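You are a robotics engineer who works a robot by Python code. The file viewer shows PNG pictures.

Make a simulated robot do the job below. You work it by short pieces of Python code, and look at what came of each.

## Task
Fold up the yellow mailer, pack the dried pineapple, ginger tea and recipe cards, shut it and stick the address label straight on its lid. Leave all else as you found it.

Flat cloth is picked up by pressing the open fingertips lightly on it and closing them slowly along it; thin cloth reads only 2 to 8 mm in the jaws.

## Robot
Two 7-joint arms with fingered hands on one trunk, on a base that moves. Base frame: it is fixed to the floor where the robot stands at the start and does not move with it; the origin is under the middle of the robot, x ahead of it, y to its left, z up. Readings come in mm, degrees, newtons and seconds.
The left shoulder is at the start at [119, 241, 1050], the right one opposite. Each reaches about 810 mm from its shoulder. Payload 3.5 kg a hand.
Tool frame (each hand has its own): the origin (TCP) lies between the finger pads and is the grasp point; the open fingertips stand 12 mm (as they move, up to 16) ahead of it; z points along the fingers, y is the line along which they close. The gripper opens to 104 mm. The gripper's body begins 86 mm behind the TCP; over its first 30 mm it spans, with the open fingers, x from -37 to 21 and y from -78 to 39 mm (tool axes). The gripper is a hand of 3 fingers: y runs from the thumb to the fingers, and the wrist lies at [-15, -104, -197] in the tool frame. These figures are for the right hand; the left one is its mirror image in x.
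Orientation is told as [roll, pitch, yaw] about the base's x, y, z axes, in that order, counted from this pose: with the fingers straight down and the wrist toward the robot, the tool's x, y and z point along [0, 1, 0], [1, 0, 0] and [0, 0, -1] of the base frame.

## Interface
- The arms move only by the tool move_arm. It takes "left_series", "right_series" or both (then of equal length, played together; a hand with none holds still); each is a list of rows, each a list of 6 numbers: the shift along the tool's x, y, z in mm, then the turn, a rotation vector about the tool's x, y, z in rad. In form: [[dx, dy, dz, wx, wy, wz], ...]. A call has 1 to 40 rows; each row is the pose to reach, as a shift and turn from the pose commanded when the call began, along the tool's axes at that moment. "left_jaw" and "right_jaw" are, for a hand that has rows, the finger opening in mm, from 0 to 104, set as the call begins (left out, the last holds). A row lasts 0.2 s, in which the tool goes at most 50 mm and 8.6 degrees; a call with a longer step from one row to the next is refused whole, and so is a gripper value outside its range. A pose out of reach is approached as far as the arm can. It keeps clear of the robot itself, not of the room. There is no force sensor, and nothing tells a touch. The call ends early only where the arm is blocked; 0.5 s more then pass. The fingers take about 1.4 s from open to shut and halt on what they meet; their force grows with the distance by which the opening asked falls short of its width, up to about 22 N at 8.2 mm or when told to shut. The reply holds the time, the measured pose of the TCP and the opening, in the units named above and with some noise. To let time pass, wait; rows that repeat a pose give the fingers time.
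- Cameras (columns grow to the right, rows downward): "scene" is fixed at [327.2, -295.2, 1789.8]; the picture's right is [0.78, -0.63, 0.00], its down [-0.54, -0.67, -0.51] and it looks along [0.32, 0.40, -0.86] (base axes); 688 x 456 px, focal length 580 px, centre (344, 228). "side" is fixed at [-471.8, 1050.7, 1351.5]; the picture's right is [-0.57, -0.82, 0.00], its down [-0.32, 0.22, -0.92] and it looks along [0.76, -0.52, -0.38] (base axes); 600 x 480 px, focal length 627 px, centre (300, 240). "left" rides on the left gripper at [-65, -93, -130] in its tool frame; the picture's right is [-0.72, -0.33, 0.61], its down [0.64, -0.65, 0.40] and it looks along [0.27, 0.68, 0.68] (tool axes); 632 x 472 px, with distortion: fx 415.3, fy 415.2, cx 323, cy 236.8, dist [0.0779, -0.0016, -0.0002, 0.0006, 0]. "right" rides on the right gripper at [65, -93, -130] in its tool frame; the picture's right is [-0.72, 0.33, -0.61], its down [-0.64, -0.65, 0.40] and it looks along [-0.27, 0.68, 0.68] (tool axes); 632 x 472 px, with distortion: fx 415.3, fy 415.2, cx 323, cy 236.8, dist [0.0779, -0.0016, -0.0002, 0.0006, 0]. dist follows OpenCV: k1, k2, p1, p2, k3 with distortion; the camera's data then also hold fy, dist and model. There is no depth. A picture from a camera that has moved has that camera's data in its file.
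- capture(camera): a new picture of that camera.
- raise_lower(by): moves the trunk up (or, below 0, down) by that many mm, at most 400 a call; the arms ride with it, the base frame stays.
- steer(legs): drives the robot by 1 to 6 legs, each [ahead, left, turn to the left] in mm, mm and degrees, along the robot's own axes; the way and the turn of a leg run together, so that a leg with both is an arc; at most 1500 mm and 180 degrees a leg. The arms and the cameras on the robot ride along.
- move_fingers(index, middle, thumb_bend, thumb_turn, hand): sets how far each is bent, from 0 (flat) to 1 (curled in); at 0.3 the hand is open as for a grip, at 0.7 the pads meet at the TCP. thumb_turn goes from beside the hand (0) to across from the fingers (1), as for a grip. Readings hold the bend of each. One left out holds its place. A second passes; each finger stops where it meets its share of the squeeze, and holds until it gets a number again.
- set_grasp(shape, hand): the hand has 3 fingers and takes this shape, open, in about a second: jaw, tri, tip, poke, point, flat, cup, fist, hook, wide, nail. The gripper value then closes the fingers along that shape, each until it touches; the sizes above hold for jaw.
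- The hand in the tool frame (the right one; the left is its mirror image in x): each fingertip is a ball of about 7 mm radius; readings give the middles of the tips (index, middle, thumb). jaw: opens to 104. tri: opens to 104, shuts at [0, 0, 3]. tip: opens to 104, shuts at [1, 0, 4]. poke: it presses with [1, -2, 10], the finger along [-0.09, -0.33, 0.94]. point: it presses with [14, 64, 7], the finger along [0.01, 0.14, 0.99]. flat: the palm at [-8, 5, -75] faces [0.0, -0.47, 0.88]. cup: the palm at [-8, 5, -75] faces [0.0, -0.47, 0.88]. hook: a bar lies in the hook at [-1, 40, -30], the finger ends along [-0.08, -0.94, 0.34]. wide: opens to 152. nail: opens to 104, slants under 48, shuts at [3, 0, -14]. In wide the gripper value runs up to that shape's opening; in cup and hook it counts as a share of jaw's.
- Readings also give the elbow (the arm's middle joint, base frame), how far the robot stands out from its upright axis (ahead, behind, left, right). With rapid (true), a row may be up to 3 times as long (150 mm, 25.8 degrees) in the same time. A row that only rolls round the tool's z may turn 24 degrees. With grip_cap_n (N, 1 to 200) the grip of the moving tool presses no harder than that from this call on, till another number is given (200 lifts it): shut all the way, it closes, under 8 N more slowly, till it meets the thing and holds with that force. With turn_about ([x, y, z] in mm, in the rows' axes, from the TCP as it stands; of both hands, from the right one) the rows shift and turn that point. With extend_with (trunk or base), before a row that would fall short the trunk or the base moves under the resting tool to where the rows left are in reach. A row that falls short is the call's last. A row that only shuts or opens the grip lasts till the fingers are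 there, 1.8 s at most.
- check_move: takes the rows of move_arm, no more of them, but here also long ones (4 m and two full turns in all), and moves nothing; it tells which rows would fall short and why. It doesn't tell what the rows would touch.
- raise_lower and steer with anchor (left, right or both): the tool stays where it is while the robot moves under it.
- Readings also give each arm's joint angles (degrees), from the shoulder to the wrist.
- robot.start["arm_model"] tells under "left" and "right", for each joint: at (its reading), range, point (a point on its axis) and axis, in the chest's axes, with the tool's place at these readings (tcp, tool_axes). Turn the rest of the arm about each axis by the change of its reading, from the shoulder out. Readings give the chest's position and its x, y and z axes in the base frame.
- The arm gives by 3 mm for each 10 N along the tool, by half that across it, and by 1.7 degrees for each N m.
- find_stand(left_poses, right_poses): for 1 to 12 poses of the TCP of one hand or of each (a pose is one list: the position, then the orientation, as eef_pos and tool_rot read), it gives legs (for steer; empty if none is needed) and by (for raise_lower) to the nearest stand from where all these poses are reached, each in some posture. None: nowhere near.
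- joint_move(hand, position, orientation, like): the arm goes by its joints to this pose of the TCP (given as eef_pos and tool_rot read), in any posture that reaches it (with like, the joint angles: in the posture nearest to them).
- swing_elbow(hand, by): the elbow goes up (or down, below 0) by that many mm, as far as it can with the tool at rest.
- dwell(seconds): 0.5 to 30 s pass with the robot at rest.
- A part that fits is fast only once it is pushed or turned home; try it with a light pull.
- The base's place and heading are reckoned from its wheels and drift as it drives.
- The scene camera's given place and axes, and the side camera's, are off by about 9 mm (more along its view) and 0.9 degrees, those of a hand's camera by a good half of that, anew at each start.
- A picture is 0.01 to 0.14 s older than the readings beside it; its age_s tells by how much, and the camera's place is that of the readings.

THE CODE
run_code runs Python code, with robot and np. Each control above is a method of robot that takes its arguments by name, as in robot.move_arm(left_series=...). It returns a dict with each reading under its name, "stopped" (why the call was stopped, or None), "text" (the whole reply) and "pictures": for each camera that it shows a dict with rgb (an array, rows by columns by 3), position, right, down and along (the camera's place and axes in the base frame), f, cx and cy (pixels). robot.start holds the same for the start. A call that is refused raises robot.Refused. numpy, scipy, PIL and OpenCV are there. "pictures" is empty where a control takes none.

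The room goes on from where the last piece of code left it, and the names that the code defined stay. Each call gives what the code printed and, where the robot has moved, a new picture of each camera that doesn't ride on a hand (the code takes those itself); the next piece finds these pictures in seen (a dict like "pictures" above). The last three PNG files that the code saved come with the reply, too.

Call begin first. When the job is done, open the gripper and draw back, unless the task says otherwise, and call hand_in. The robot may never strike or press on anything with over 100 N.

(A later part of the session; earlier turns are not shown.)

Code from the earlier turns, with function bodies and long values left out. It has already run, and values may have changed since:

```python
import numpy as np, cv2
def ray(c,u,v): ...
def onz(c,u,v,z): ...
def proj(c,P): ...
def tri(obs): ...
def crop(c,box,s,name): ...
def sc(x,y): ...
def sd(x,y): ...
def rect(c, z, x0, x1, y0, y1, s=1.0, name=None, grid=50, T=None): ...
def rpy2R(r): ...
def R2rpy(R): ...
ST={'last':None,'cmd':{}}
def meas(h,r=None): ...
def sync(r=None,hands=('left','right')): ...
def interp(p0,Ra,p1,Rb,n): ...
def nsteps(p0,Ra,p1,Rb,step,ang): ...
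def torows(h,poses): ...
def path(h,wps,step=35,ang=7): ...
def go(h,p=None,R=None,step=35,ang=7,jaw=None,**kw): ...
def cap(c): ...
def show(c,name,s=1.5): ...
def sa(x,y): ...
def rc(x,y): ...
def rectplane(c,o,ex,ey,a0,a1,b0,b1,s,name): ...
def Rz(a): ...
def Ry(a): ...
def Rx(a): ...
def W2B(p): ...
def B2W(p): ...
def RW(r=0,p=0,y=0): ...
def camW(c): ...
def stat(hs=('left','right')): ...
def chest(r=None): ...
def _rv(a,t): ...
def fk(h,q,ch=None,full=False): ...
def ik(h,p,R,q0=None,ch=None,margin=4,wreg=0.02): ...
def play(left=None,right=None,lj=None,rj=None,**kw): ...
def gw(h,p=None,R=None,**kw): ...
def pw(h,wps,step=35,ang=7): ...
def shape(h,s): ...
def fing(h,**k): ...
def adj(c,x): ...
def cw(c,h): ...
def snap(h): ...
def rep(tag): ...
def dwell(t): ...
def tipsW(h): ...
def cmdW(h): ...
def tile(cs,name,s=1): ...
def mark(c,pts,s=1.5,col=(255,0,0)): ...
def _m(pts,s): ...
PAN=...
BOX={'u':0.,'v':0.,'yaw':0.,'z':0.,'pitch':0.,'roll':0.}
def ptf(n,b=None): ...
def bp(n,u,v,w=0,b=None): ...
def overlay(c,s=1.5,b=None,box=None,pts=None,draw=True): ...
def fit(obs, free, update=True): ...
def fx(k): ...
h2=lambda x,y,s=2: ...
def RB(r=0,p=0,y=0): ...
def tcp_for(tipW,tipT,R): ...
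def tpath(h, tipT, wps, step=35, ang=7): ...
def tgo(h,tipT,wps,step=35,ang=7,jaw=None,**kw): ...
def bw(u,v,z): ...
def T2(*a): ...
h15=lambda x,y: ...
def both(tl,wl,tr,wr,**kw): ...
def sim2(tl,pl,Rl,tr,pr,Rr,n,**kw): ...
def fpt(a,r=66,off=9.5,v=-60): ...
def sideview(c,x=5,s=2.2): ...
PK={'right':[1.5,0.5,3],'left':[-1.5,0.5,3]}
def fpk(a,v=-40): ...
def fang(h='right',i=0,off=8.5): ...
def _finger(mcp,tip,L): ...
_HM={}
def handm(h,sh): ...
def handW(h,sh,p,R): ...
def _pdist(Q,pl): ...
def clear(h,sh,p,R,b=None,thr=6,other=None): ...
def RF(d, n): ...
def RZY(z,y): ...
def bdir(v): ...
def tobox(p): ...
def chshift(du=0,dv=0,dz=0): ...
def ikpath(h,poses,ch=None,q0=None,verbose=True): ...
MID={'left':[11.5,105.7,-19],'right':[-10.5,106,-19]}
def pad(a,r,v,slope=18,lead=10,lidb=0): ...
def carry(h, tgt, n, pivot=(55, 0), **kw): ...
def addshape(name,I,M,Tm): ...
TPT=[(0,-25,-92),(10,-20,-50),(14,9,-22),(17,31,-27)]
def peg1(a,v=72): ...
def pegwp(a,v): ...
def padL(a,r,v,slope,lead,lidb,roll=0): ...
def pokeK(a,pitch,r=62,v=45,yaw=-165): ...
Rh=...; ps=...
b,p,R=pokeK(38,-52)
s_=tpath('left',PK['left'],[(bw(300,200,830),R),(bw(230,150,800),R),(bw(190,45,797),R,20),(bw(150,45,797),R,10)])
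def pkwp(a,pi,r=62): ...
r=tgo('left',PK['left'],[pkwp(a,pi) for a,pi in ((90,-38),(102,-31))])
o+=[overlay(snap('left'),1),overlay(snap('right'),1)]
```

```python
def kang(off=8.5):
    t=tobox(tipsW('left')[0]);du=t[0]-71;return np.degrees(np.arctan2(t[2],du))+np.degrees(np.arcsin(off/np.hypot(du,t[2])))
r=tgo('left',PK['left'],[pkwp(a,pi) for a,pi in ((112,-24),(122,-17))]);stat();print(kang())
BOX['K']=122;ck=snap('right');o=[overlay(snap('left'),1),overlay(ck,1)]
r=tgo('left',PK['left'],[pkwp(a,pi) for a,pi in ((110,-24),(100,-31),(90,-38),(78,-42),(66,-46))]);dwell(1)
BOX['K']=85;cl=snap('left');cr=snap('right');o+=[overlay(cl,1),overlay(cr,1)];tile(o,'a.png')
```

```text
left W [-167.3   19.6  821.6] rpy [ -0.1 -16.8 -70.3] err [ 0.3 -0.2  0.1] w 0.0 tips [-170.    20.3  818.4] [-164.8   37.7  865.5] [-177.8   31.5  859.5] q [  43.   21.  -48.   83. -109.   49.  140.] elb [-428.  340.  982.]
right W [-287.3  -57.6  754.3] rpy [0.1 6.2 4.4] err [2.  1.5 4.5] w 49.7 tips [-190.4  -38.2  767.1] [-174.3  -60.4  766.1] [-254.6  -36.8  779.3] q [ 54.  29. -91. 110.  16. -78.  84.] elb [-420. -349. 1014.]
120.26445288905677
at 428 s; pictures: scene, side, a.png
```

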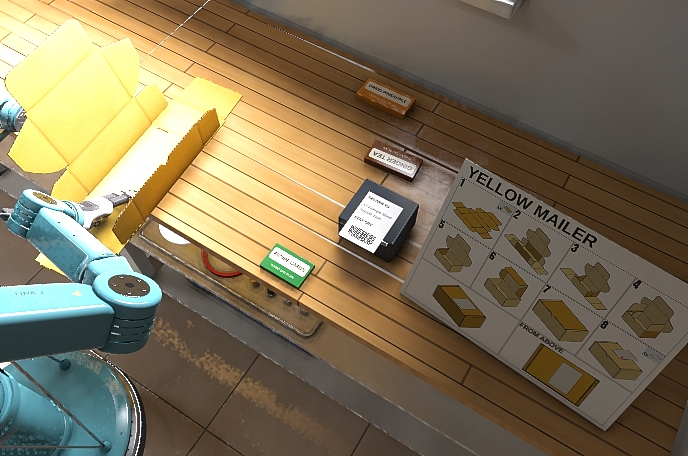

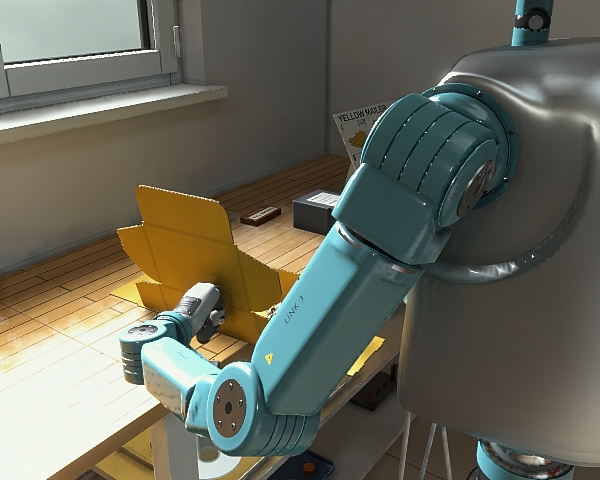

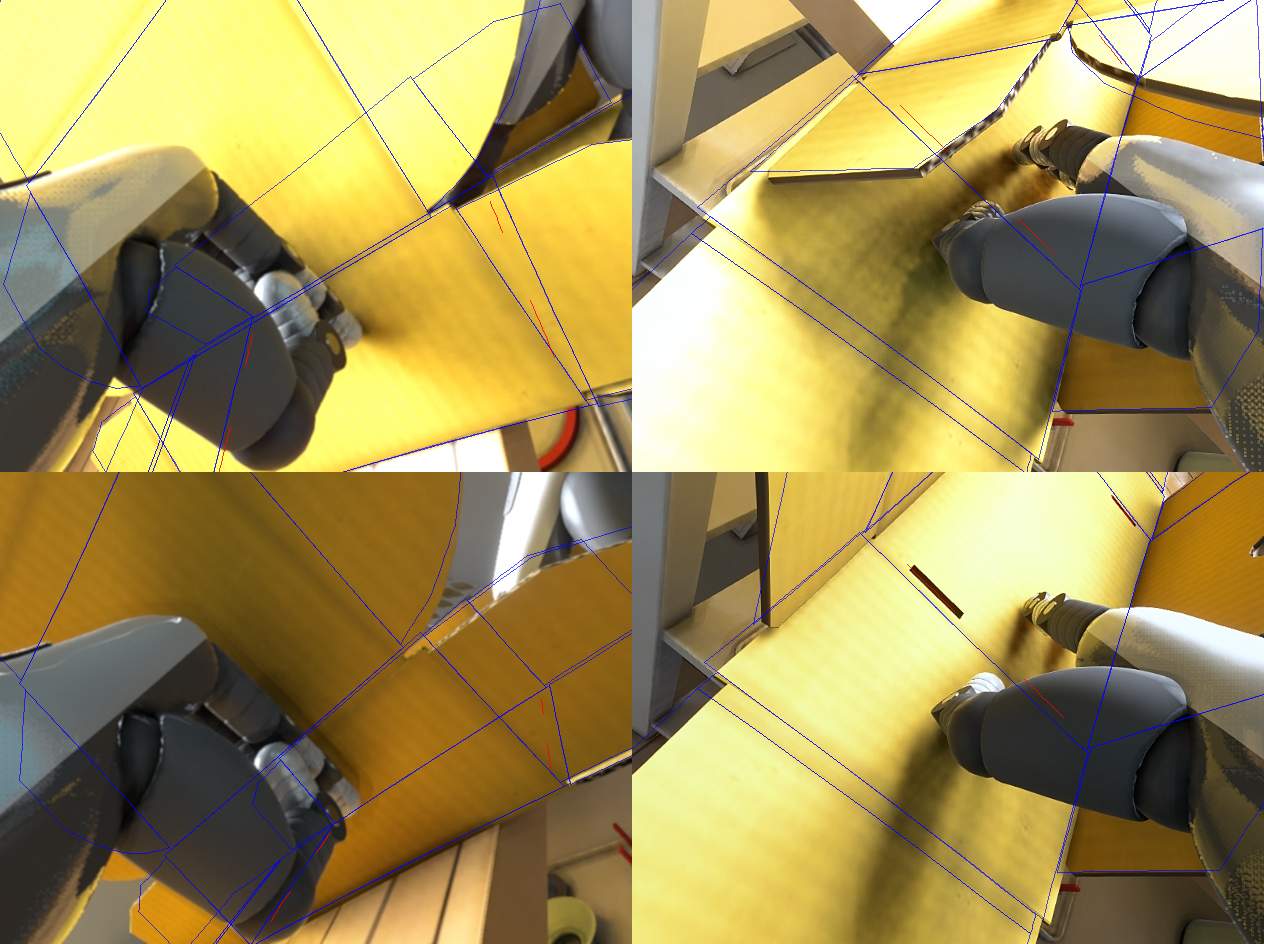

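```python
fit([(cl,('K',153,101),(404,183)),(cl,('KR',134,-174),(131,433))],['K'],False)
r=tgo('left',PK['left'],[pkwp(a,pi) for a,pi in ((78,-42),(90,-38),(100,-31),(112,-24),(122,-17),(128,-14),(133,-12))]);stat();print(kang())
BOX['K']=133;ck=snap('right');o=[overlay(snap('left'),1),overlay(ck,1)]
r=tgo('left',PK['left'],[pkwp(a,pi) for a,pi in ((122,-17),(110,-24),(100,-31),(90,-38),(78,-42),(66,-46))]);dwell(1)
BOX['K']=90;cl=snap('left');cr=snap('right');o+=[overlay(cl,1),overlay(cr,1)];tile(o,'a.png')
```

```text
{'K': 81.9} res [-0.4 -9.3  4.1 10.6]
left W [-166.5   11.7  815.6] rpy [  0.  -11.8 -70. ] err [ 0.2  2.5 -0.1] w 0.0 tips [-171.    15.   813.5] [-162.8   26.1  860.7] [-177.    21.1  855. ] q [  47.   20.  -53.   80. -113.   50.  146.] elb [-410.  330.  992.]
right W [-285.9  -57.1  754.7] rpy [0.1 6.2 4.6] err [3.4 2.  4.9] w 51.0 tips [-188.2  -36.9  768.8] [-172.4  -59.   768.3] [-253.3  -36.2  779.7] q [ 54.  29. -91. 110.  16. -78.  84.] elb [-421. -349. 1016.]
127.06709755275274
at 435 s; pictures: scene, side, a.png
```

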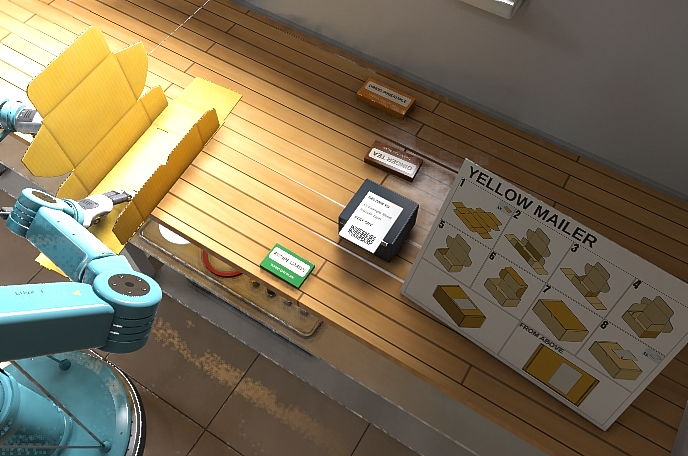

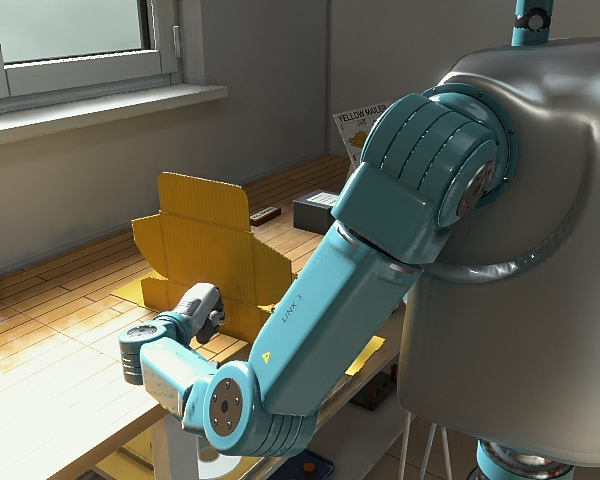

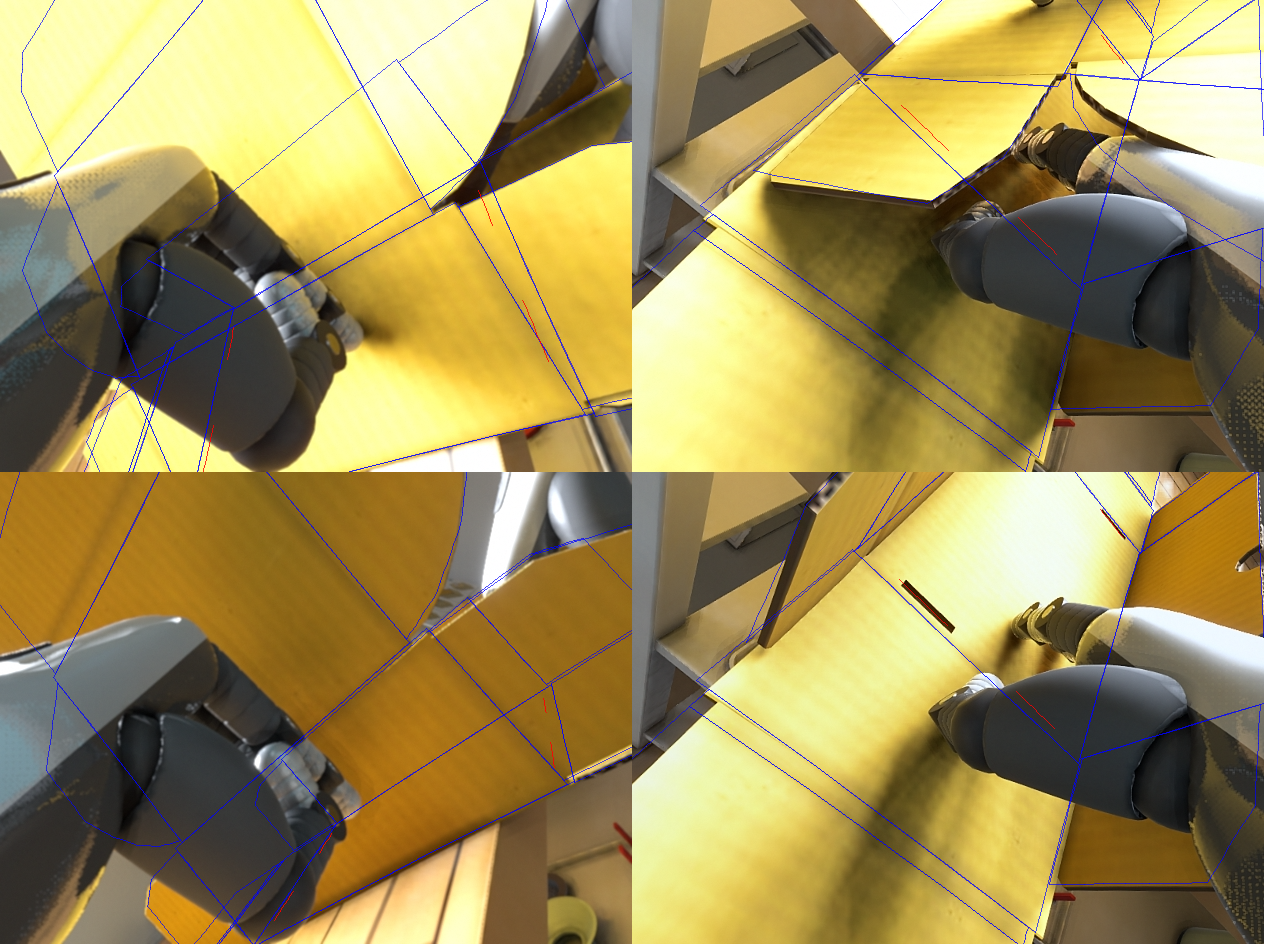

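```python
tgo('left',PK['left'],[(bw(150,60,830),None,20),(bw(150,170,850),RB(0,-35,-130))])
tgo('right',MID['right'],[(bw(-32,64,790),None,8),(bw(-10,70,900),None,25),(bw(-110,70,940),RB(0,0,-60))])
shape('right','jaw');dwell(2.5)
gw('right',bw(-110,20,940),RB(0,0,-30));stat()
BOX.update(K=90,Ld=2)
cr=snap('right');cl=snap('left');overlay(cr,1.5).save('a.png');overlay(cl,1.5).save('b.png')
```

```text
left W [-300.1  112.5  850.3] rpy [  0.3 -34.8 -35.4] err [ 2.6 -2.  -1.9] w 0.0 tips [-300.8  110.6  847.1] [-319.   135.9  887.1] [-325.2  122.7  881.8] q [ -19.   16.  -12.  130. -145.   32.  152.] elb [-718.  334.  932.]
right W [-131.6 -133.5  938.9] rpy [ 0.1 -0.1 64.7] err [-0.8  1.3 -1.1] w 102.9 tips [-112.9  -79.3  936.1] [-96.1 -84.1 934.9] [-157.1 -187.6  936.9] q [ 80.  40. -77.  85.  93. -57. -27.] elb [-387. -402. 1139.]
at 446 s; pictures: scene, side, a.png, b.png
```

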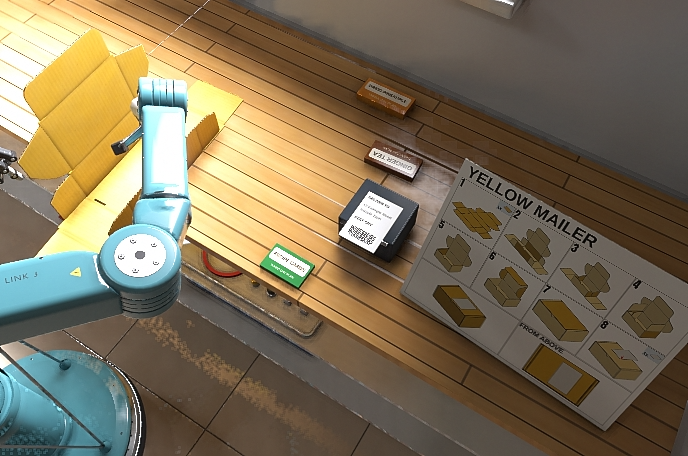

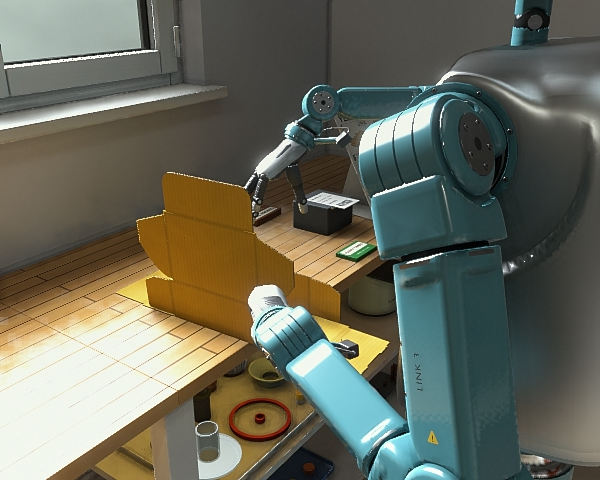

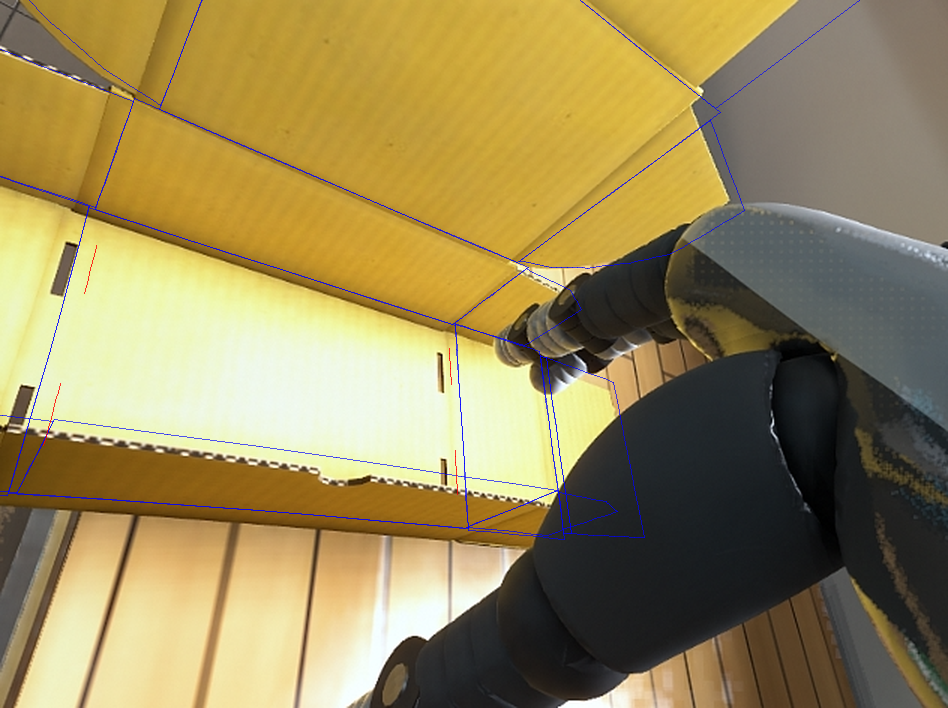

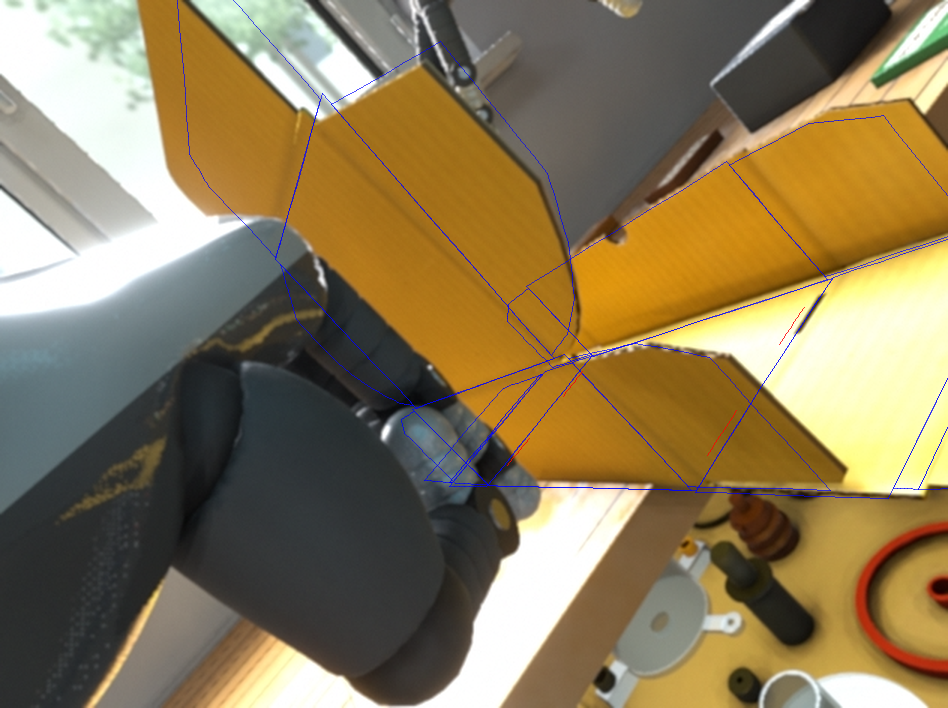

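```python
fit([(cr,('B',37,104),h15(65,268)),(cr,('B',37,-104),h15(440,372)),(cr,('F',-152,11),h15(318,470)),(cr,('F',-152,-11),h15(369,479)),(cr,('Ld',291,-97),h15(702,90)),(cr,('K',153,101),h15(110,88)),(cl,('B',-37,104),h15(811,313)),(cl,('KL',134,174),h15(729,353)),(cl,('FL',-134,174),h15(908,100)),(cl,('DL',259,172),h15(421,63)),(cl,('Ld',291,97),h15(300,110))],['u','v','yaw','F','K','Ld','KL','DL'])
src14='''
PK={'right':[1.5,0.5,3],'left':[-1.5,0.5,3]}
def earpose(h,n,a,pitch,dyaw,r=52,z=42,off=8.5):
    su=1 if n[0]=='K' else -1;sv=1 if n[1]=='L' else -1
    b=dict(BOX);b[n]=a
    R=RB(0,pitch,-sv*(90+su*dyaw));tip=bp(n,su*(71+z),sv*(108+r),-off,b)
    return b,tcp_for(tip,PK[h],R),R
def earang(h,n,off=8.5):
    su=1 if n[0]=='K' else -1;sv=1 if n[1]=='L' else -1
    t=tobox(tipsW(h)[0]);x=sv*t[1]-108;y=71-su*t[0];return (np.degrees(np.arctan2(y,x))+90)%360-90+np.degrees(np.arcsin(off/np.hypot(x,y)))
def cur(h,sh): return (sh,)+tuple(ST['cmd'][h])
def chk(h,sh,poses,b=None,other=None,thr=3):
    for k,(p_,R_) in enumerate(poses):
        o=clear(h,sh,p_,R_,b,thr,other)
        if o: print(' ',k,o)
'''
exec(src14);open('lib.py','a').write(src14)
hold=(55,W2B(bw(-3,-25,772)),RB(0,0,0));print(clear('right',*hold))
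EP=[(-12,-30,30),(0,-30,30),(25,-30,25),(50,-28,15),(75,-26,5),(100,-24,-5),(120,-22,-10),(135,-20,-15)]
for n in('KL','FL'):
    ps=[]
    for a,pi,dy in EP:
        b,p,R=earpose('left',n,a,pi,dy);b[n]=max(a,0);print(n,a,clear('left','poke',p,R,b,other=hold));ps.append((p,R))
    ikpath('left',ps,q0=[40,30,-50,110,40,-70,40])
```

```text
{'u': -129.8, 'v': -29.0, 'yaw': 93.8, 'F': 90.5, 'K': 88.9, 'Ld': -3.4, 'KL': -1.3, 'DL': -4.3} res [-0.6 -0.3 -0.7 -0.2  1.1 -1.1  0.8 -2.1 -1.1 -3.6 12.4  5.7  2.1  2.1
  0.8  0.5  5.6 -2.9 -5.7 -5.8 -1.  -4.2]
{'B': ('mid3', -2), 'table': ('mid3', 0)}
KL -12 {'KL': ('idx2', 2)}
KL 0 {'KL': ('idx2', -8)}
KL 25 {'KL': ('idx2', -9), 'DL': ('palm', -5)}
KL 50 {'KL': ('idx2', -9), 'DL': ('palm', 3)}
KL 75 {'KL': ('idx2', -8)}
KL 100 {'KL': ('idx2', -9)}
KL 120 {'KL': ('idx2', -9)}
KL 135 {'KL': ('idx2', -9)}
  q [  1.  27. -48. 120. -31. -40.  48.] err 0.0 elb [-623.  376.  927.]
  q [  1.  26. -49. 120. -32. -41.  48.] err 0.0 elb [-623.  366.  924.]
  q [ -0.  17. -50. 117. -39. -45.  49.] err 0.0 elb [-632.  326.  911.]
  q [ -0.   6. -50. 111. -48. -53.  51.] err 0.0 elb [-636.  267.  904.]
  q [  1.  -4. -49. 104. -55. -60.  55.] err 0.0 elb [-626.  215.  906.]
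  q [  5. -12. -46.  95. -61. -67.  60.] err 0.0 elb [-608.  174.  914.]
  q [  8. -15. -43.  91. -61. -69.  61.] err 0.0 elb [-592.  156.  920.]
  q [ 10. -18. -40.  88. -61. -72.  62.] err 0.0 elb [-579.  143.  926.]
FL -12 {'FL': ('mid1', -4)}
FL 0 {'FL': ('mid2', -3)}
FL 25 {'FL': ('idx2', -5)}
FL 50 {'FL': ('idx2', -7)}
FL 75 {'FL': ('idx2', -9)}
FL 100 {'FL': ('idx2', -8)}
FL 120 {'FL': ('idx2', -8)}
FL 135 {'FL': ('idx2', -7)}
  q [  39.  -19.  -90.   69.  -30. -110.  108.] err 49.2 elb [-473.  127.  970.]
  q [  37.  -19.  -89.   69.  -31. -111.  107.] err 42.1 elb [-478.  128.  967.]
  q [  36.  -19.  -89.   68.  -34. -111.  104.] err 16.5 elb [-482.  128.  965.]
  q [  38.  -13.  -90.   77.  -32. -108.   99.] err 0.0 elb [-467.  159.  959.]
  q [  42.   -3.  -91.   88.  -28. -100.   95.] err 0.0 elb [-446.  207.  958.]
  q [ 46.   4. -90.  94. -23. -90.  90.] err 0.0 elb [-426.  245.  968.]
  q [ 48.   6. -89.  93. -18. -83.  87.] err 0.0 elb [-414.  256.  978.]
  q [ 51.   7. -88.  92. -12. -76.  84.] err 0.0 elb [-404.  262.  988.]
at 446 s; pictures: none, as the robot has not moved
```

```python
src15='''
_f0=_finger
def _finger(mcp,tip,L):
    return _f0((8,29,-75),tip,(45,24,15)) if mcp[0]>0 else _f0((-15,32,-71),tip,(49,26,15))
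_HM.clear()
addshape('two',(11,95.7,-24.6),(-12,106,-19.4),TPT);addshape('peg',(11,95.7,-24.6),(-9.5,-7,-58),TPT)
from scipy.optimize import minimize
def colcost(h,sh,p,R,b,other=None,touch=('idx3',),soft=('idx2',),m=7):
    C,r,N=handW(h,sh,p,R);mg=np.where(np.isin(N,touch),-1.5,np.where(np.isin(N,soft),0.5,m));mg=np.where(np.isin(N,['wrist','cam','brk']),18,mg);c=0
    for n in PAN:
        Rp,t=ptf(n,b);d=_pdist((C-t)@Rp,PAN[n][3])-r-1;c+=(np.maximum(mg-d,0)**2).sum()
    d=np.where(C[:,0]>-204,C[:,2]-760.5,np.hypot(np.maximum(C[:,2]-760.5,0),C[:,0]+204))-r;c+=(np.maximum(mg-d,0)**2).sum()
    if other is not None:
        C2,r2,N2=handW('left' if h=='right' else 'right',*other);D=np.linalg.norm(C[:,None]-C2[None],axis=2)-r[:,None]-r2[None];c+=(np.maximum(20-D.min(1),0)**2).sum()
    return c
def best(h,sh,tipT,tip,b,x0,other=None,w=0.01,xs=None,**kw):
    x0=np.array(x0,float);xs=x0 if xs is None else xs
    def f(x):
        R=RB(*x);return colcost(h,sh,tcp_for(tip,tipT,R),R,b,other,**kw)+w*((x-x0)**2).sum()+w*((x-xs)**2).sum()
    s=minimize(f,xs,method='Nelder-Mead',options=dict(initial_simplex=np.r_[[xs],xs+12*np.eye(3)],xatol=.5,fatol=.2,maxfev=150))
    return s.x,s.fun
def eartip(n,a,r=52,z=48,off=8.5):
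    su=1 if n[0]=='K' else -1;sv=1 if n[1]=='L' else -1
    b=dict(BOX);b[n]=a;t=bp(n,su*(71+z),sv*(108+r),-off,b);b[n]=max(a,BOX[n]);return b,t
def earplan(h,n,x0f,other,angs=(-14,0,25,50,75,100,120,135),q0=None,**kw):
    out=[];xs=None
    for a in angs:
        b,t=eartip(n,a,**kw);x,c=best(h,'poke',PK[h],t,b,x0f(a),other,xs=xs);xs=x;R=RB(*x);p=tcp_for(t,PK[h],R)
        q0,e=ik(h,p,R,q0);print(n,a,x.round(),round(c),clear(h,'poke',p,R,b,2,other),q0.round(),round(e));out.append((a,t,R,x))
    return out
'''
exec(src15);open('lib.py','a').write(src15)
BOX.update(KL=0,DL=0,Ld=-2)
plK=earplan('left','KL',lambda a:(0,-35,-125+a*0.2),hold,q0=[40,30,-50,110,40,-70,40])
plF=earplan('left','FL',lambda a:(15,-30,-95-a*0.05),hold,q0=[40,30,-50,110,40,-70,40])
```

```text
KL -14 [   0.  -35. -128.] 0 {} [ -7.  25. -36. 119. -12. -23.  24.] 0
KL 0 [  -8.  -42. -128.] 3 {'KL': ('idx2', 0)} [ -6.  27. -36. 113.  -9.  -8.  27.] 0
KL 25 [  -6.  -44. -123.] 2 {'KL': ('idx3', 0)} [-12.  14. -32. 111. -16.  -7.  22.] 0
KL 50 [   5.  -45. -115.] 3 {'KL': ('idx3', 0)} [-12.   3. -39. 106. -83. -23.  72.] 0
KL 75 [   8.  -46. -108.] 3 {'KL': ('idx3', 0)} [ -9.  -4. -42.  97. -95. -35.  78.] 0
KL 100 [  12.  -51. -102.] 5 {'KL': ('idx3', 0)} [  -2.   -8.  -45.   85. -106.  -48.   89.] 0
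KL 120 [ 17. -52. -94.] 7 {'KL': ('idx3', 0)} [   3.  -17.  -43.   72. -111.  -61.   90.] 0
KL 135 [ 21. -53. -89.] 9 {'KL': ('idx3', 0)} [  11.  -19.  -47.   61. -105.  -75.   90.] 0
FL -14 [ 15. -30. -94.] 0 {} [ 36. -19. -90.  69. -39. -99.  83.] 11
FL 0 [ 29. -38. -93.] 6 {'FL': ('idx3', 0)} [  31.  -19.  -90.   65.  -52. -103.   79.] 40
FL 25 [ 26. -39. -94.] 2 {'FL': ('idx3', 0)} [  31.  -19.  -90.   64.  -53. -104.   81.] 16
FL 50 [ 22. -38. -95.] 1 {'FL': ('idx3', 0)} [  31.  -15.  -89.   68.  -52. -102.   81.] 0
FL 75 [ 18. -36. -97.] 1 {'FL': ('idx3', 0)} [ 33.  -9. -87.  78. -49. -98.  79.] 0
FL 100 [  15.  -40. -101.] 2 {'FL': ('idx2', 0)} [ 35.  -2. -89.  82. -50. -91.  84.] 0
FL 120 [  10.  -44. -104.] 3 {'FL': ('idx2', 0)} [ 38.   2. -90.  83. -52. -84.  90.] 0
FL 135 [   6.  -46. -106.] 4 {'FL': ('idx2', 0)} [ 39.   5. -91.  83. -53. -77.  96.] 0
at 446 s; pictures: none, as the robot has not moved
```

```python
r=gw('right',bw(-3,5,880),RB(0,0,-8),jaw=56);dwell(0.5)
print(clear('right',56,W2B(bw(-3,5,772)),RB(0,0,-8)))
gw('right',bw(-3,5,783),step=15);gw('right',bw(-3,5,771),step=4);stat(['right'])
hold=cur('right',56)
plK=earplan('left','KL',lambda a:(0,-38,-128+a*0.08),hold)
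s_=tpath('left',PK['left'],[(bw(125,190,830),plK[0][2]),(plK[0][1],None,15)]);chk('left','poke',s_,other=hold)
play(left=s_);stat(['left'])
tile([overlay(snap('left'),1),overlay(snap('right'),1)],'a.png')
```

```text
{'B': ('mid3', -2), 'table': ('mid3', 0)}
right W [-134.8  -31.6  774.9] rpy [-0.  -0.2 85.5] err [-0.2  0.8  3.9] w 55.8 tips [-138.9    4.1  771. ] [-121.5    1.5  770.3] [-138.1  -67.9  772.2] q [ 67.  12. -76.  48.  98. -55. -67.] elb [-362. -265. 1054.]
KL -14 [   0.  -38. -129.] 0 {} [ -16.   10.  -21.  118. -148.   20.  147.] 0
KL 0 [  -6.  -44. -130.] 2 {'KL': ('idx2', 0)} [  -9.   23.  -32.  112. -138.    6.  152.] 0
KL 25 [  -4.  -45. -127.] 1 {'KL': ('idx3', 0)} [ -12.   13.  -30.  110. -143.    6.  147.] 0
KL 50 [   7.  -46. -120.] 3 {'KL': ('idx3', 0)} [ -21.  -10.  -24.  106. -157.   -1.  133.] 0
KL 75 [   8.  -50. -117.] 3 {'KL': ('idx3', 0)} [ -17.  -12.  -25.   99. -158.   -9.  133.] 0
KL 100 [  14.  -55. -112.] 6 {'KL': ('idx3', 0)} [ -14.  -19.  -24.   87. -158.  -25.  126.] 0
KL 120 [  25.  -48. -106.] 12 {'KL': ('idx3', 0)} [  -4.  -19.  -36.   79. -117.  -46.   83.] 0
KL 135 [  31.  -44. -107.] 12 {'KL': ('idx3', 0)} [   1.  -19.  -38.   77. -108.  -53.   72.] 0
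left W [-291.6   55.1  809.3] rpy [ -0.1 -37.8 -35.4] err [ 1.4 -0.6 -2.1] w 0.0 tips [-292.2   53.   806.2] [-311.8   79.8  844.5] [-317.9   66.5  839.4] q [ -17.    6.  -18.  117. -140.   24.  136.] elb [-712.  278.  920.]
at 453 s; pictures: scene, side, a.png
```

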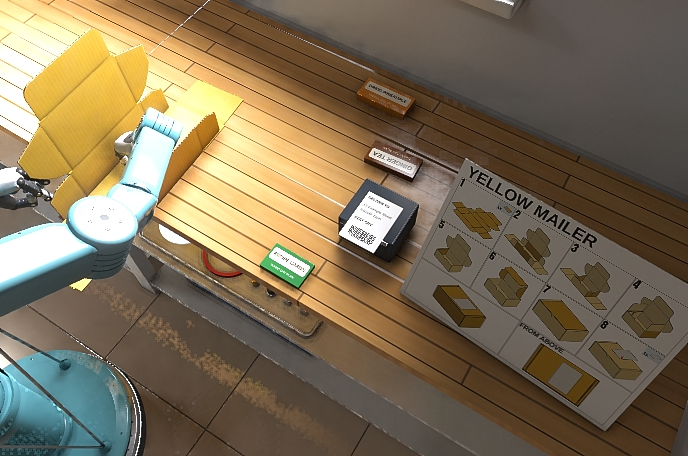

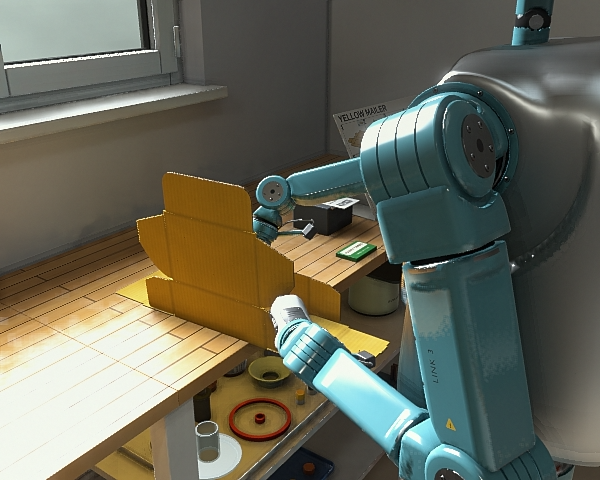

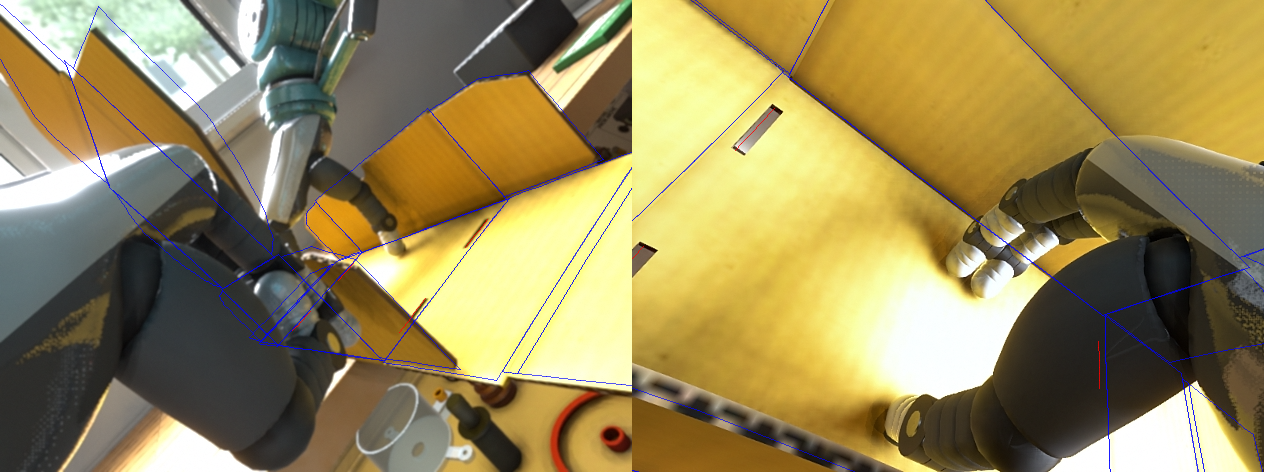

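```python
BOX['Ld']=-8
r=robot.swing_elbow(hand='left',by=90);ST['last']=r;stat(['left'])
r=tgo('left',PK['left'],[(t,R,8) for a,t,R,x in plK[1:6]]);stat();print(earang('left','KL'))
BOX['KL']=100;o=[overlay(snap('left'),1),overlay(snap('right'),1)]
if not r['bad']:
    r=tgo('left',PK['left'],[(t,R,8) for a,t,R,x in plK[6:]]);stat();print(earang('left','KL'))
    BOX['KL']=133;o+=[overlay(snap('left'),1),overlay(snap('right'),1)]
tile(o,'a.png')
```

```text
left W [-291.7   54.9  809.1] rpy [ -0.3 -37.8 -35.3] err [ 1.3 -0.7 -2.3] w 0.0 tips [-292.3   52.8  806. ] [-311.8   79.7  844.2] [-317.9   66.4  839.3] q [ -17.    6.  -18.  117. -140.   24.  136.] elb [-712.  278.  920.]
NOTE left hand out of reach, approached as far as the arm can row 8 (row 8: the arm would meet the robot's body; short by 9.0 mm and 7.0 degrees)
STOPPED None
left W [-286.5    9.1  811.2] rpy [  1.9 -45.8 -29. ] err [0. 0. 0.] w 0.0 tips [-284.8    5.6  810.6] [-314.4   32.4  841.9] [-317.9   18.1  837. ] q [ -18.   -2.  -24.  108. -136.    5.  122.] elb [-718.  238.  921.]
right W [-133.8  -30.6  773.6] rpy [-0.1 -0.2 85.5] err [0.8 1.7 2.6] w 53.3 tips [-138.1    1.3  770.1] [-119.9    2.3  770.5] [-136.9  -65.5  770.6] q [ 66.  12. -76.  47.  98. -55. -67.] elb [-361. -261. 1060.]
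40.05439077772955
at 456 s; pictures: scene, side, a.png
```

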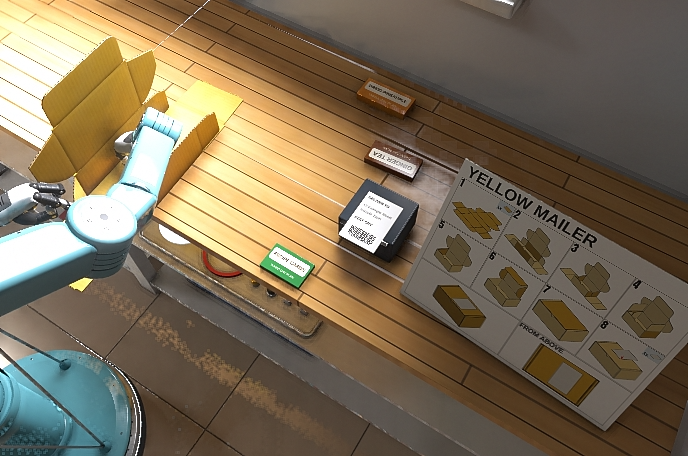

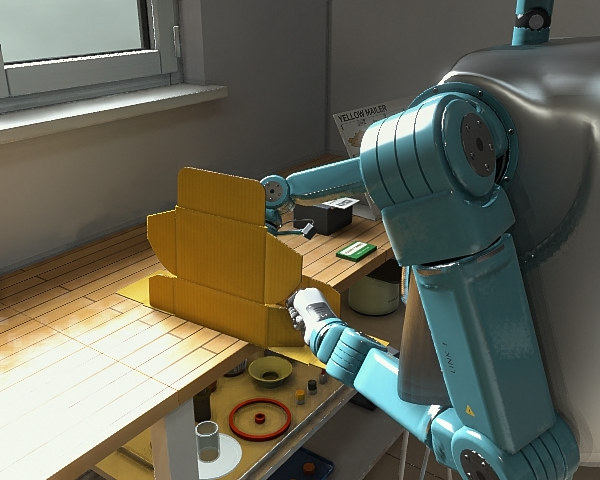

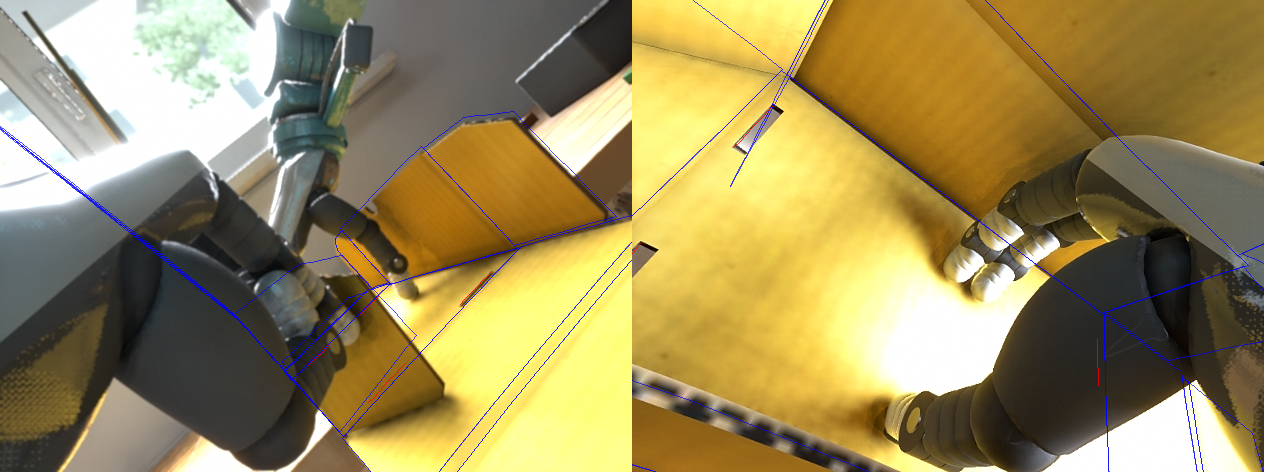

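```python
r=tgo('left',PK['left'],[(plK[1][1],plK[1][2],8),(plK[0][1],None,10),(bw(200,180,860),None,25),(bw(300,160,930),RB(0,-25,-125))]);stat(['left'])
p,R=ST['cmd']['left']
q,e=ik('left',p,R,[35,50,-55,120,20,-55,30]);print(q,e)
r=robot.joint_move(hand='left',position=list(p),orientation=list(R2rpy(R)),like=[float(x) for x in q]);sync(r,['left']);stat(['left'])
ikpath('left',[(tcp_for(t,PK['left'],R),R) for a,t,R,x in plK]);
```

```text
left W [-310.5  261.7  934.1] rpy [  0.2 -25.1 -30.8] err [-0.4 -0.1  1.6] w 0.0 tips [-309.3  258.3  932.4] [-325.5  280.2  975.2] [-331.5  267.   969.6] q [ -22.   29.   21.  144. -123.   56.  162.] elb [-713.  413.  965.]
[ 45.5  94.8 -80.  140.  -30.2 -19.1  99.8] 10.625259122264225
left W [-309.   260.6  932.7] rpy [  0.2 -25.1 -31.4] err [0. 0. 0.] w 0.0 tips [-307.8  257.2  931. ] [-323.8  279.2  973.8] [-329.9  266.1  968.2] q [ 37.  95. -72. 143. -26. -24.  96.] elb [-599.  560. 1211.]
  q [ 26.  44. -79. 117. -53. -40.  90.] err 0.0 elb [-528.  442.  983.]
  q [ 25.  43. -78. 112. -72. -33. 111.] err 0.0 elb [-532.  441.  981.]
  q [ 24.  38. -78. 110. -70. -38. 104.] err 0.0 elb [-533.  416.  962.]
  q [ 19.  24. -77. 106. -69. -56.  87.] err 0.0 elb [-549.  354.  927.]
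  q [ 20.  19. -77.  99. -75. -58.  92.] err 0.0 elb [-543.  328.  920.]
  q [ 20.  10. -76.  87. -82. -67.  93.] err 0.0 elb [-541.  281.  913.]
  q [ 20.  -1. -70.  79. -78. -77.  78.] err 0.0 elb [-541.  220.  914.]
  q [ 21.  -4. -68.  76. -75. -79.  71.] err 0.0 elb [-534.  205.  918.]
at 463 s; pictures: scene, side
```

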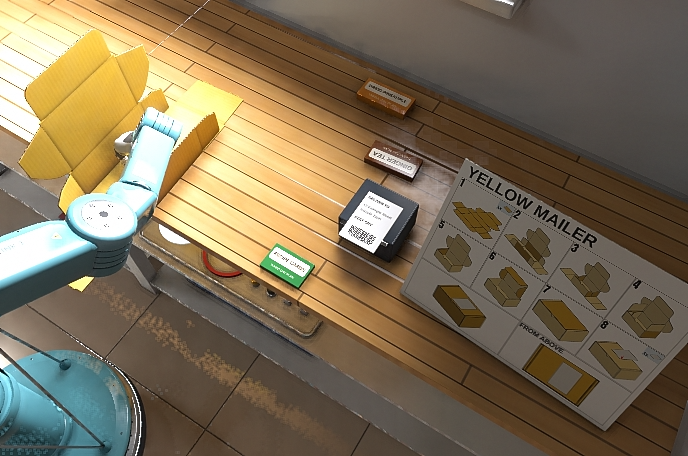

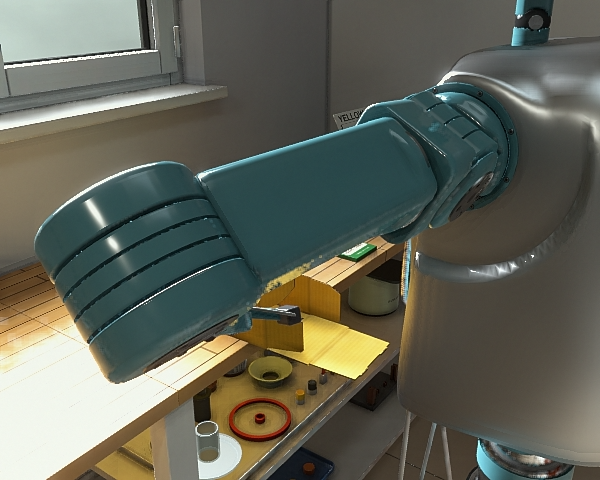

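```python
EPK=[(-14,(0,-38,-129)),(0,(-5,-42,-130)),(25,(-4,-42,-128)),(50,(5,-40,-122)),(75,(10,-40,-118)),(100,(18,-40,-114)),(118,(25,-40,-110)),(132,(30,-40,-108))]
def earwp(n,L,**kw): return [(eartip(n,a,**kw)[1],RB(*x),8) for a,x in L]
w=earwp('KL',EPK)
r=tgo('left',PK['left'],[(bw(200,180,860),w[0][1]),(bw(125,175,820),None,25),(w[0][0],None,15)]);stat(['left'])
r=tgo('left',PK['left'],w[1:6]);stat();print(earang('left','KL'))
BOX['KL']=100;o=[overlay(snap('left'),1),overlay(snap('right'),1)]
if not r['bad']:
    r=tgo('left',PK['left'],w[6:]);stat();print(earang('left','KL'))
    BOX['KL']=132;o+=[overlay(snap('left'),1),overlay(snap('right'),1)]
tile(o,'a.png')
```

```text
left W [-294.2   58.2  812.3] rpy [  0.  -38.1 -35.2] err [-1.2  2.6  0.9] w 0.0 tips [-293.    54.6  811.3] [-314.7   83.   847.3] [-320.7   69.6  842.3] q [ 33.  45. -87. 118. -54. -44.  95.] elb [-505.  447.  995.]
left W [-239.9  -14.9  811.8] rpy [ 17.8 -39.9 -20.1] err [ 0.5  0.7 -1.1] w 0.0 tips [-239.3  -16.7  808.1] [-272.5   -9.7  846.1] [-271.3  -22.9  838. ] q [ 29.  11. -82.  96. -56. -76.  75.] elb [-498.  285.  927.]
right W [-133.6  -30.4  773.9] rpy [-0.2 -0.3 85.6] err [1.  2.  2.9] w 55.1 tips [-137.6    3.9  770.8] [-120.     3.1  771.2] [-135.   -66.4  770.2] q [ 67.  12. -78.  47. 100. -54. -67.] elb [-363. -266. 1058.]
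99.0809105141203
left W [-215.2   -4.2  811. ] rpy [ 29.9 -40.1 -13.9] err [-1.7  2.2 -1.8] w 0.0 tips [-215.3   -6.1  807.6] [-249.   -12.3  843.4] [-244.7  -23.4  832.8] q [ 30.   0. -79.  81. -60. -87.  71.] elb [-495.  227.  926.]
right W [-133.9  -30.5  773.6] rpy [-0.3  0.2 85.8] err [0.7 1.9 2.6] w 56.0 tips [-138.     3.8  770.1] [-120.4    3.   770.6] [-136.2  -65.6  771.3] q [ 68.  12. -79.  47. 100. -54. -67.] elb [-360. -265. 1062.]
129.780823474858
at 471 s; pictures: scene, side, a.png
```

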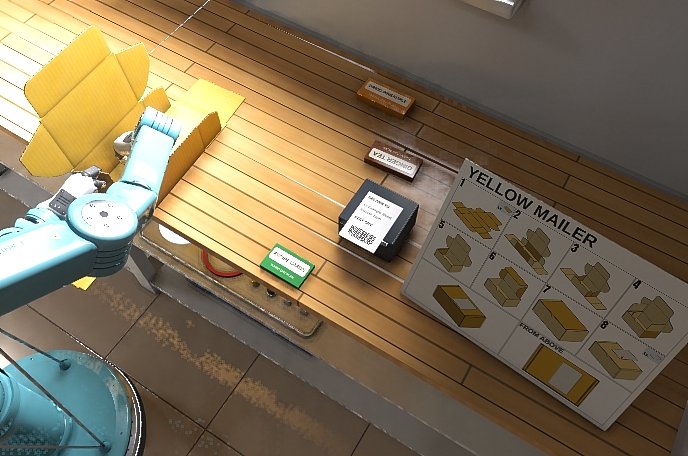

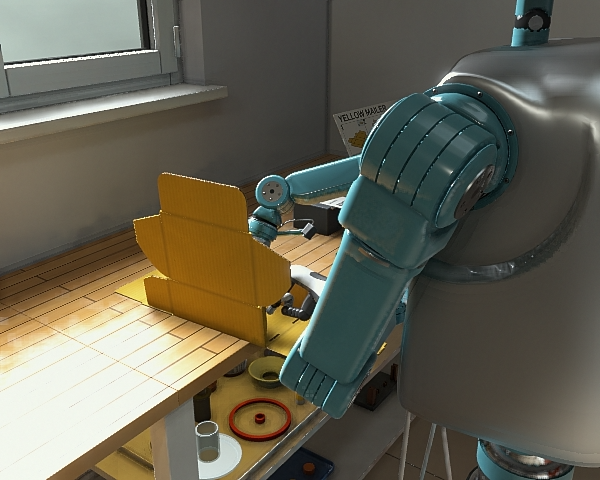

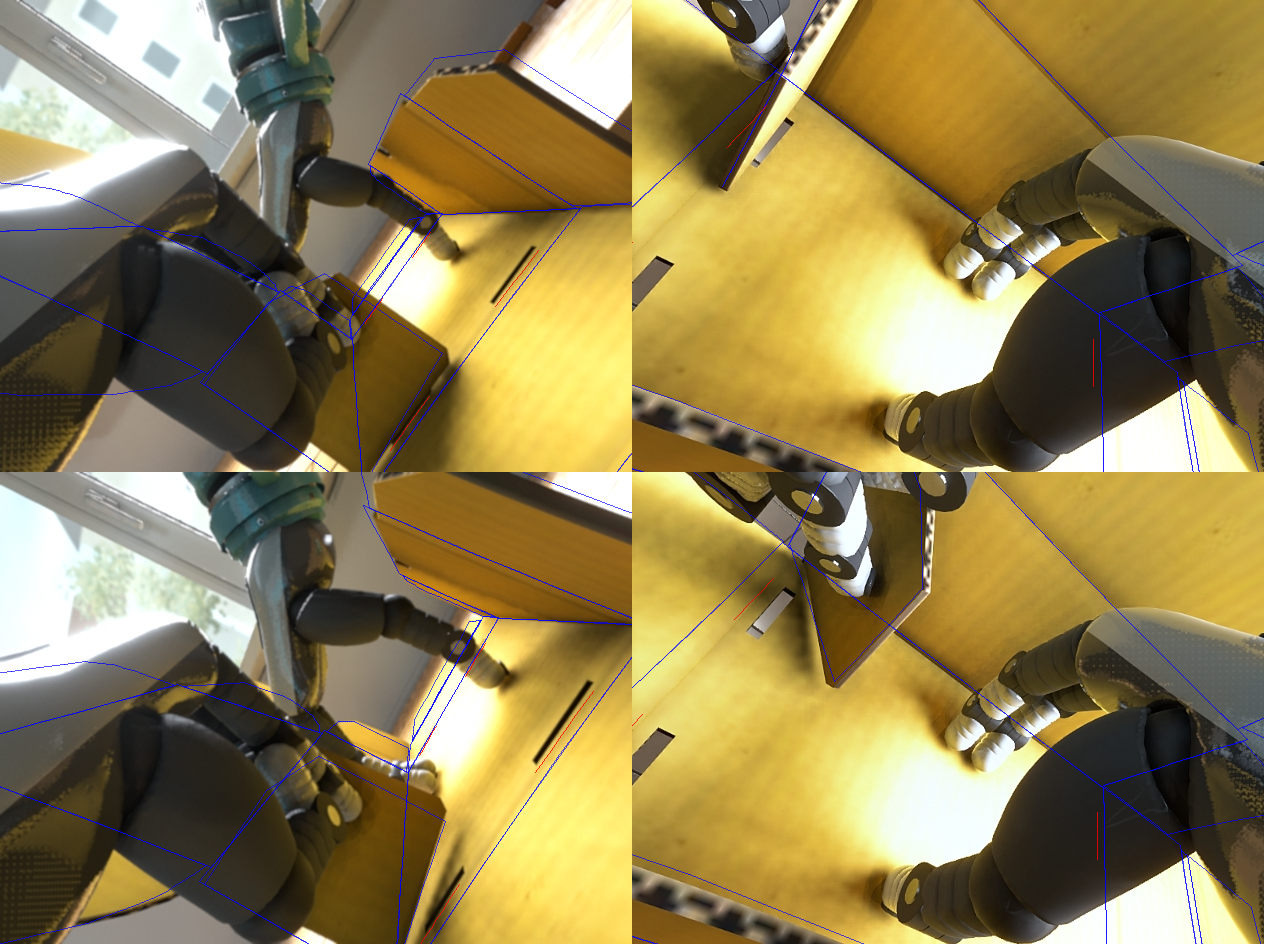

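```python
r=tgo('left',PK['left'],[w[6],w[5],w[4],(bw(15,170,815),None,15),(bw(30,200,900),RB(0,-20,-115),25)]);stat(['left'])
BOX.update(u=-125,KL=90)
cl=snap('left');cr=snap('right');overlay(cl,1.5).save('a.png');overlay(cr,1.5).save('b.png')
```

```text
NOTE left hand out of reach, approached as far as the arm can row 13 (row 13: the arm would meet the robot's body; short by 24.0 mm and 6.0 degrees)
STOPPED None
left W [-311.2  -19.5  837.7] rpy [  7.  -35.5 -22.8] err [0. 0. 0.] w 0.0 tips [-310.4  -22.7  834.7] [-337.7   -5.5  874.6] [-338.9  -19.7  868.9] q [ 26.  20. -85. 116. -49. -75.  71.] elb [-514.  328.  926.]
at 474 s; pictures: scene, side, a.png, b.png
```

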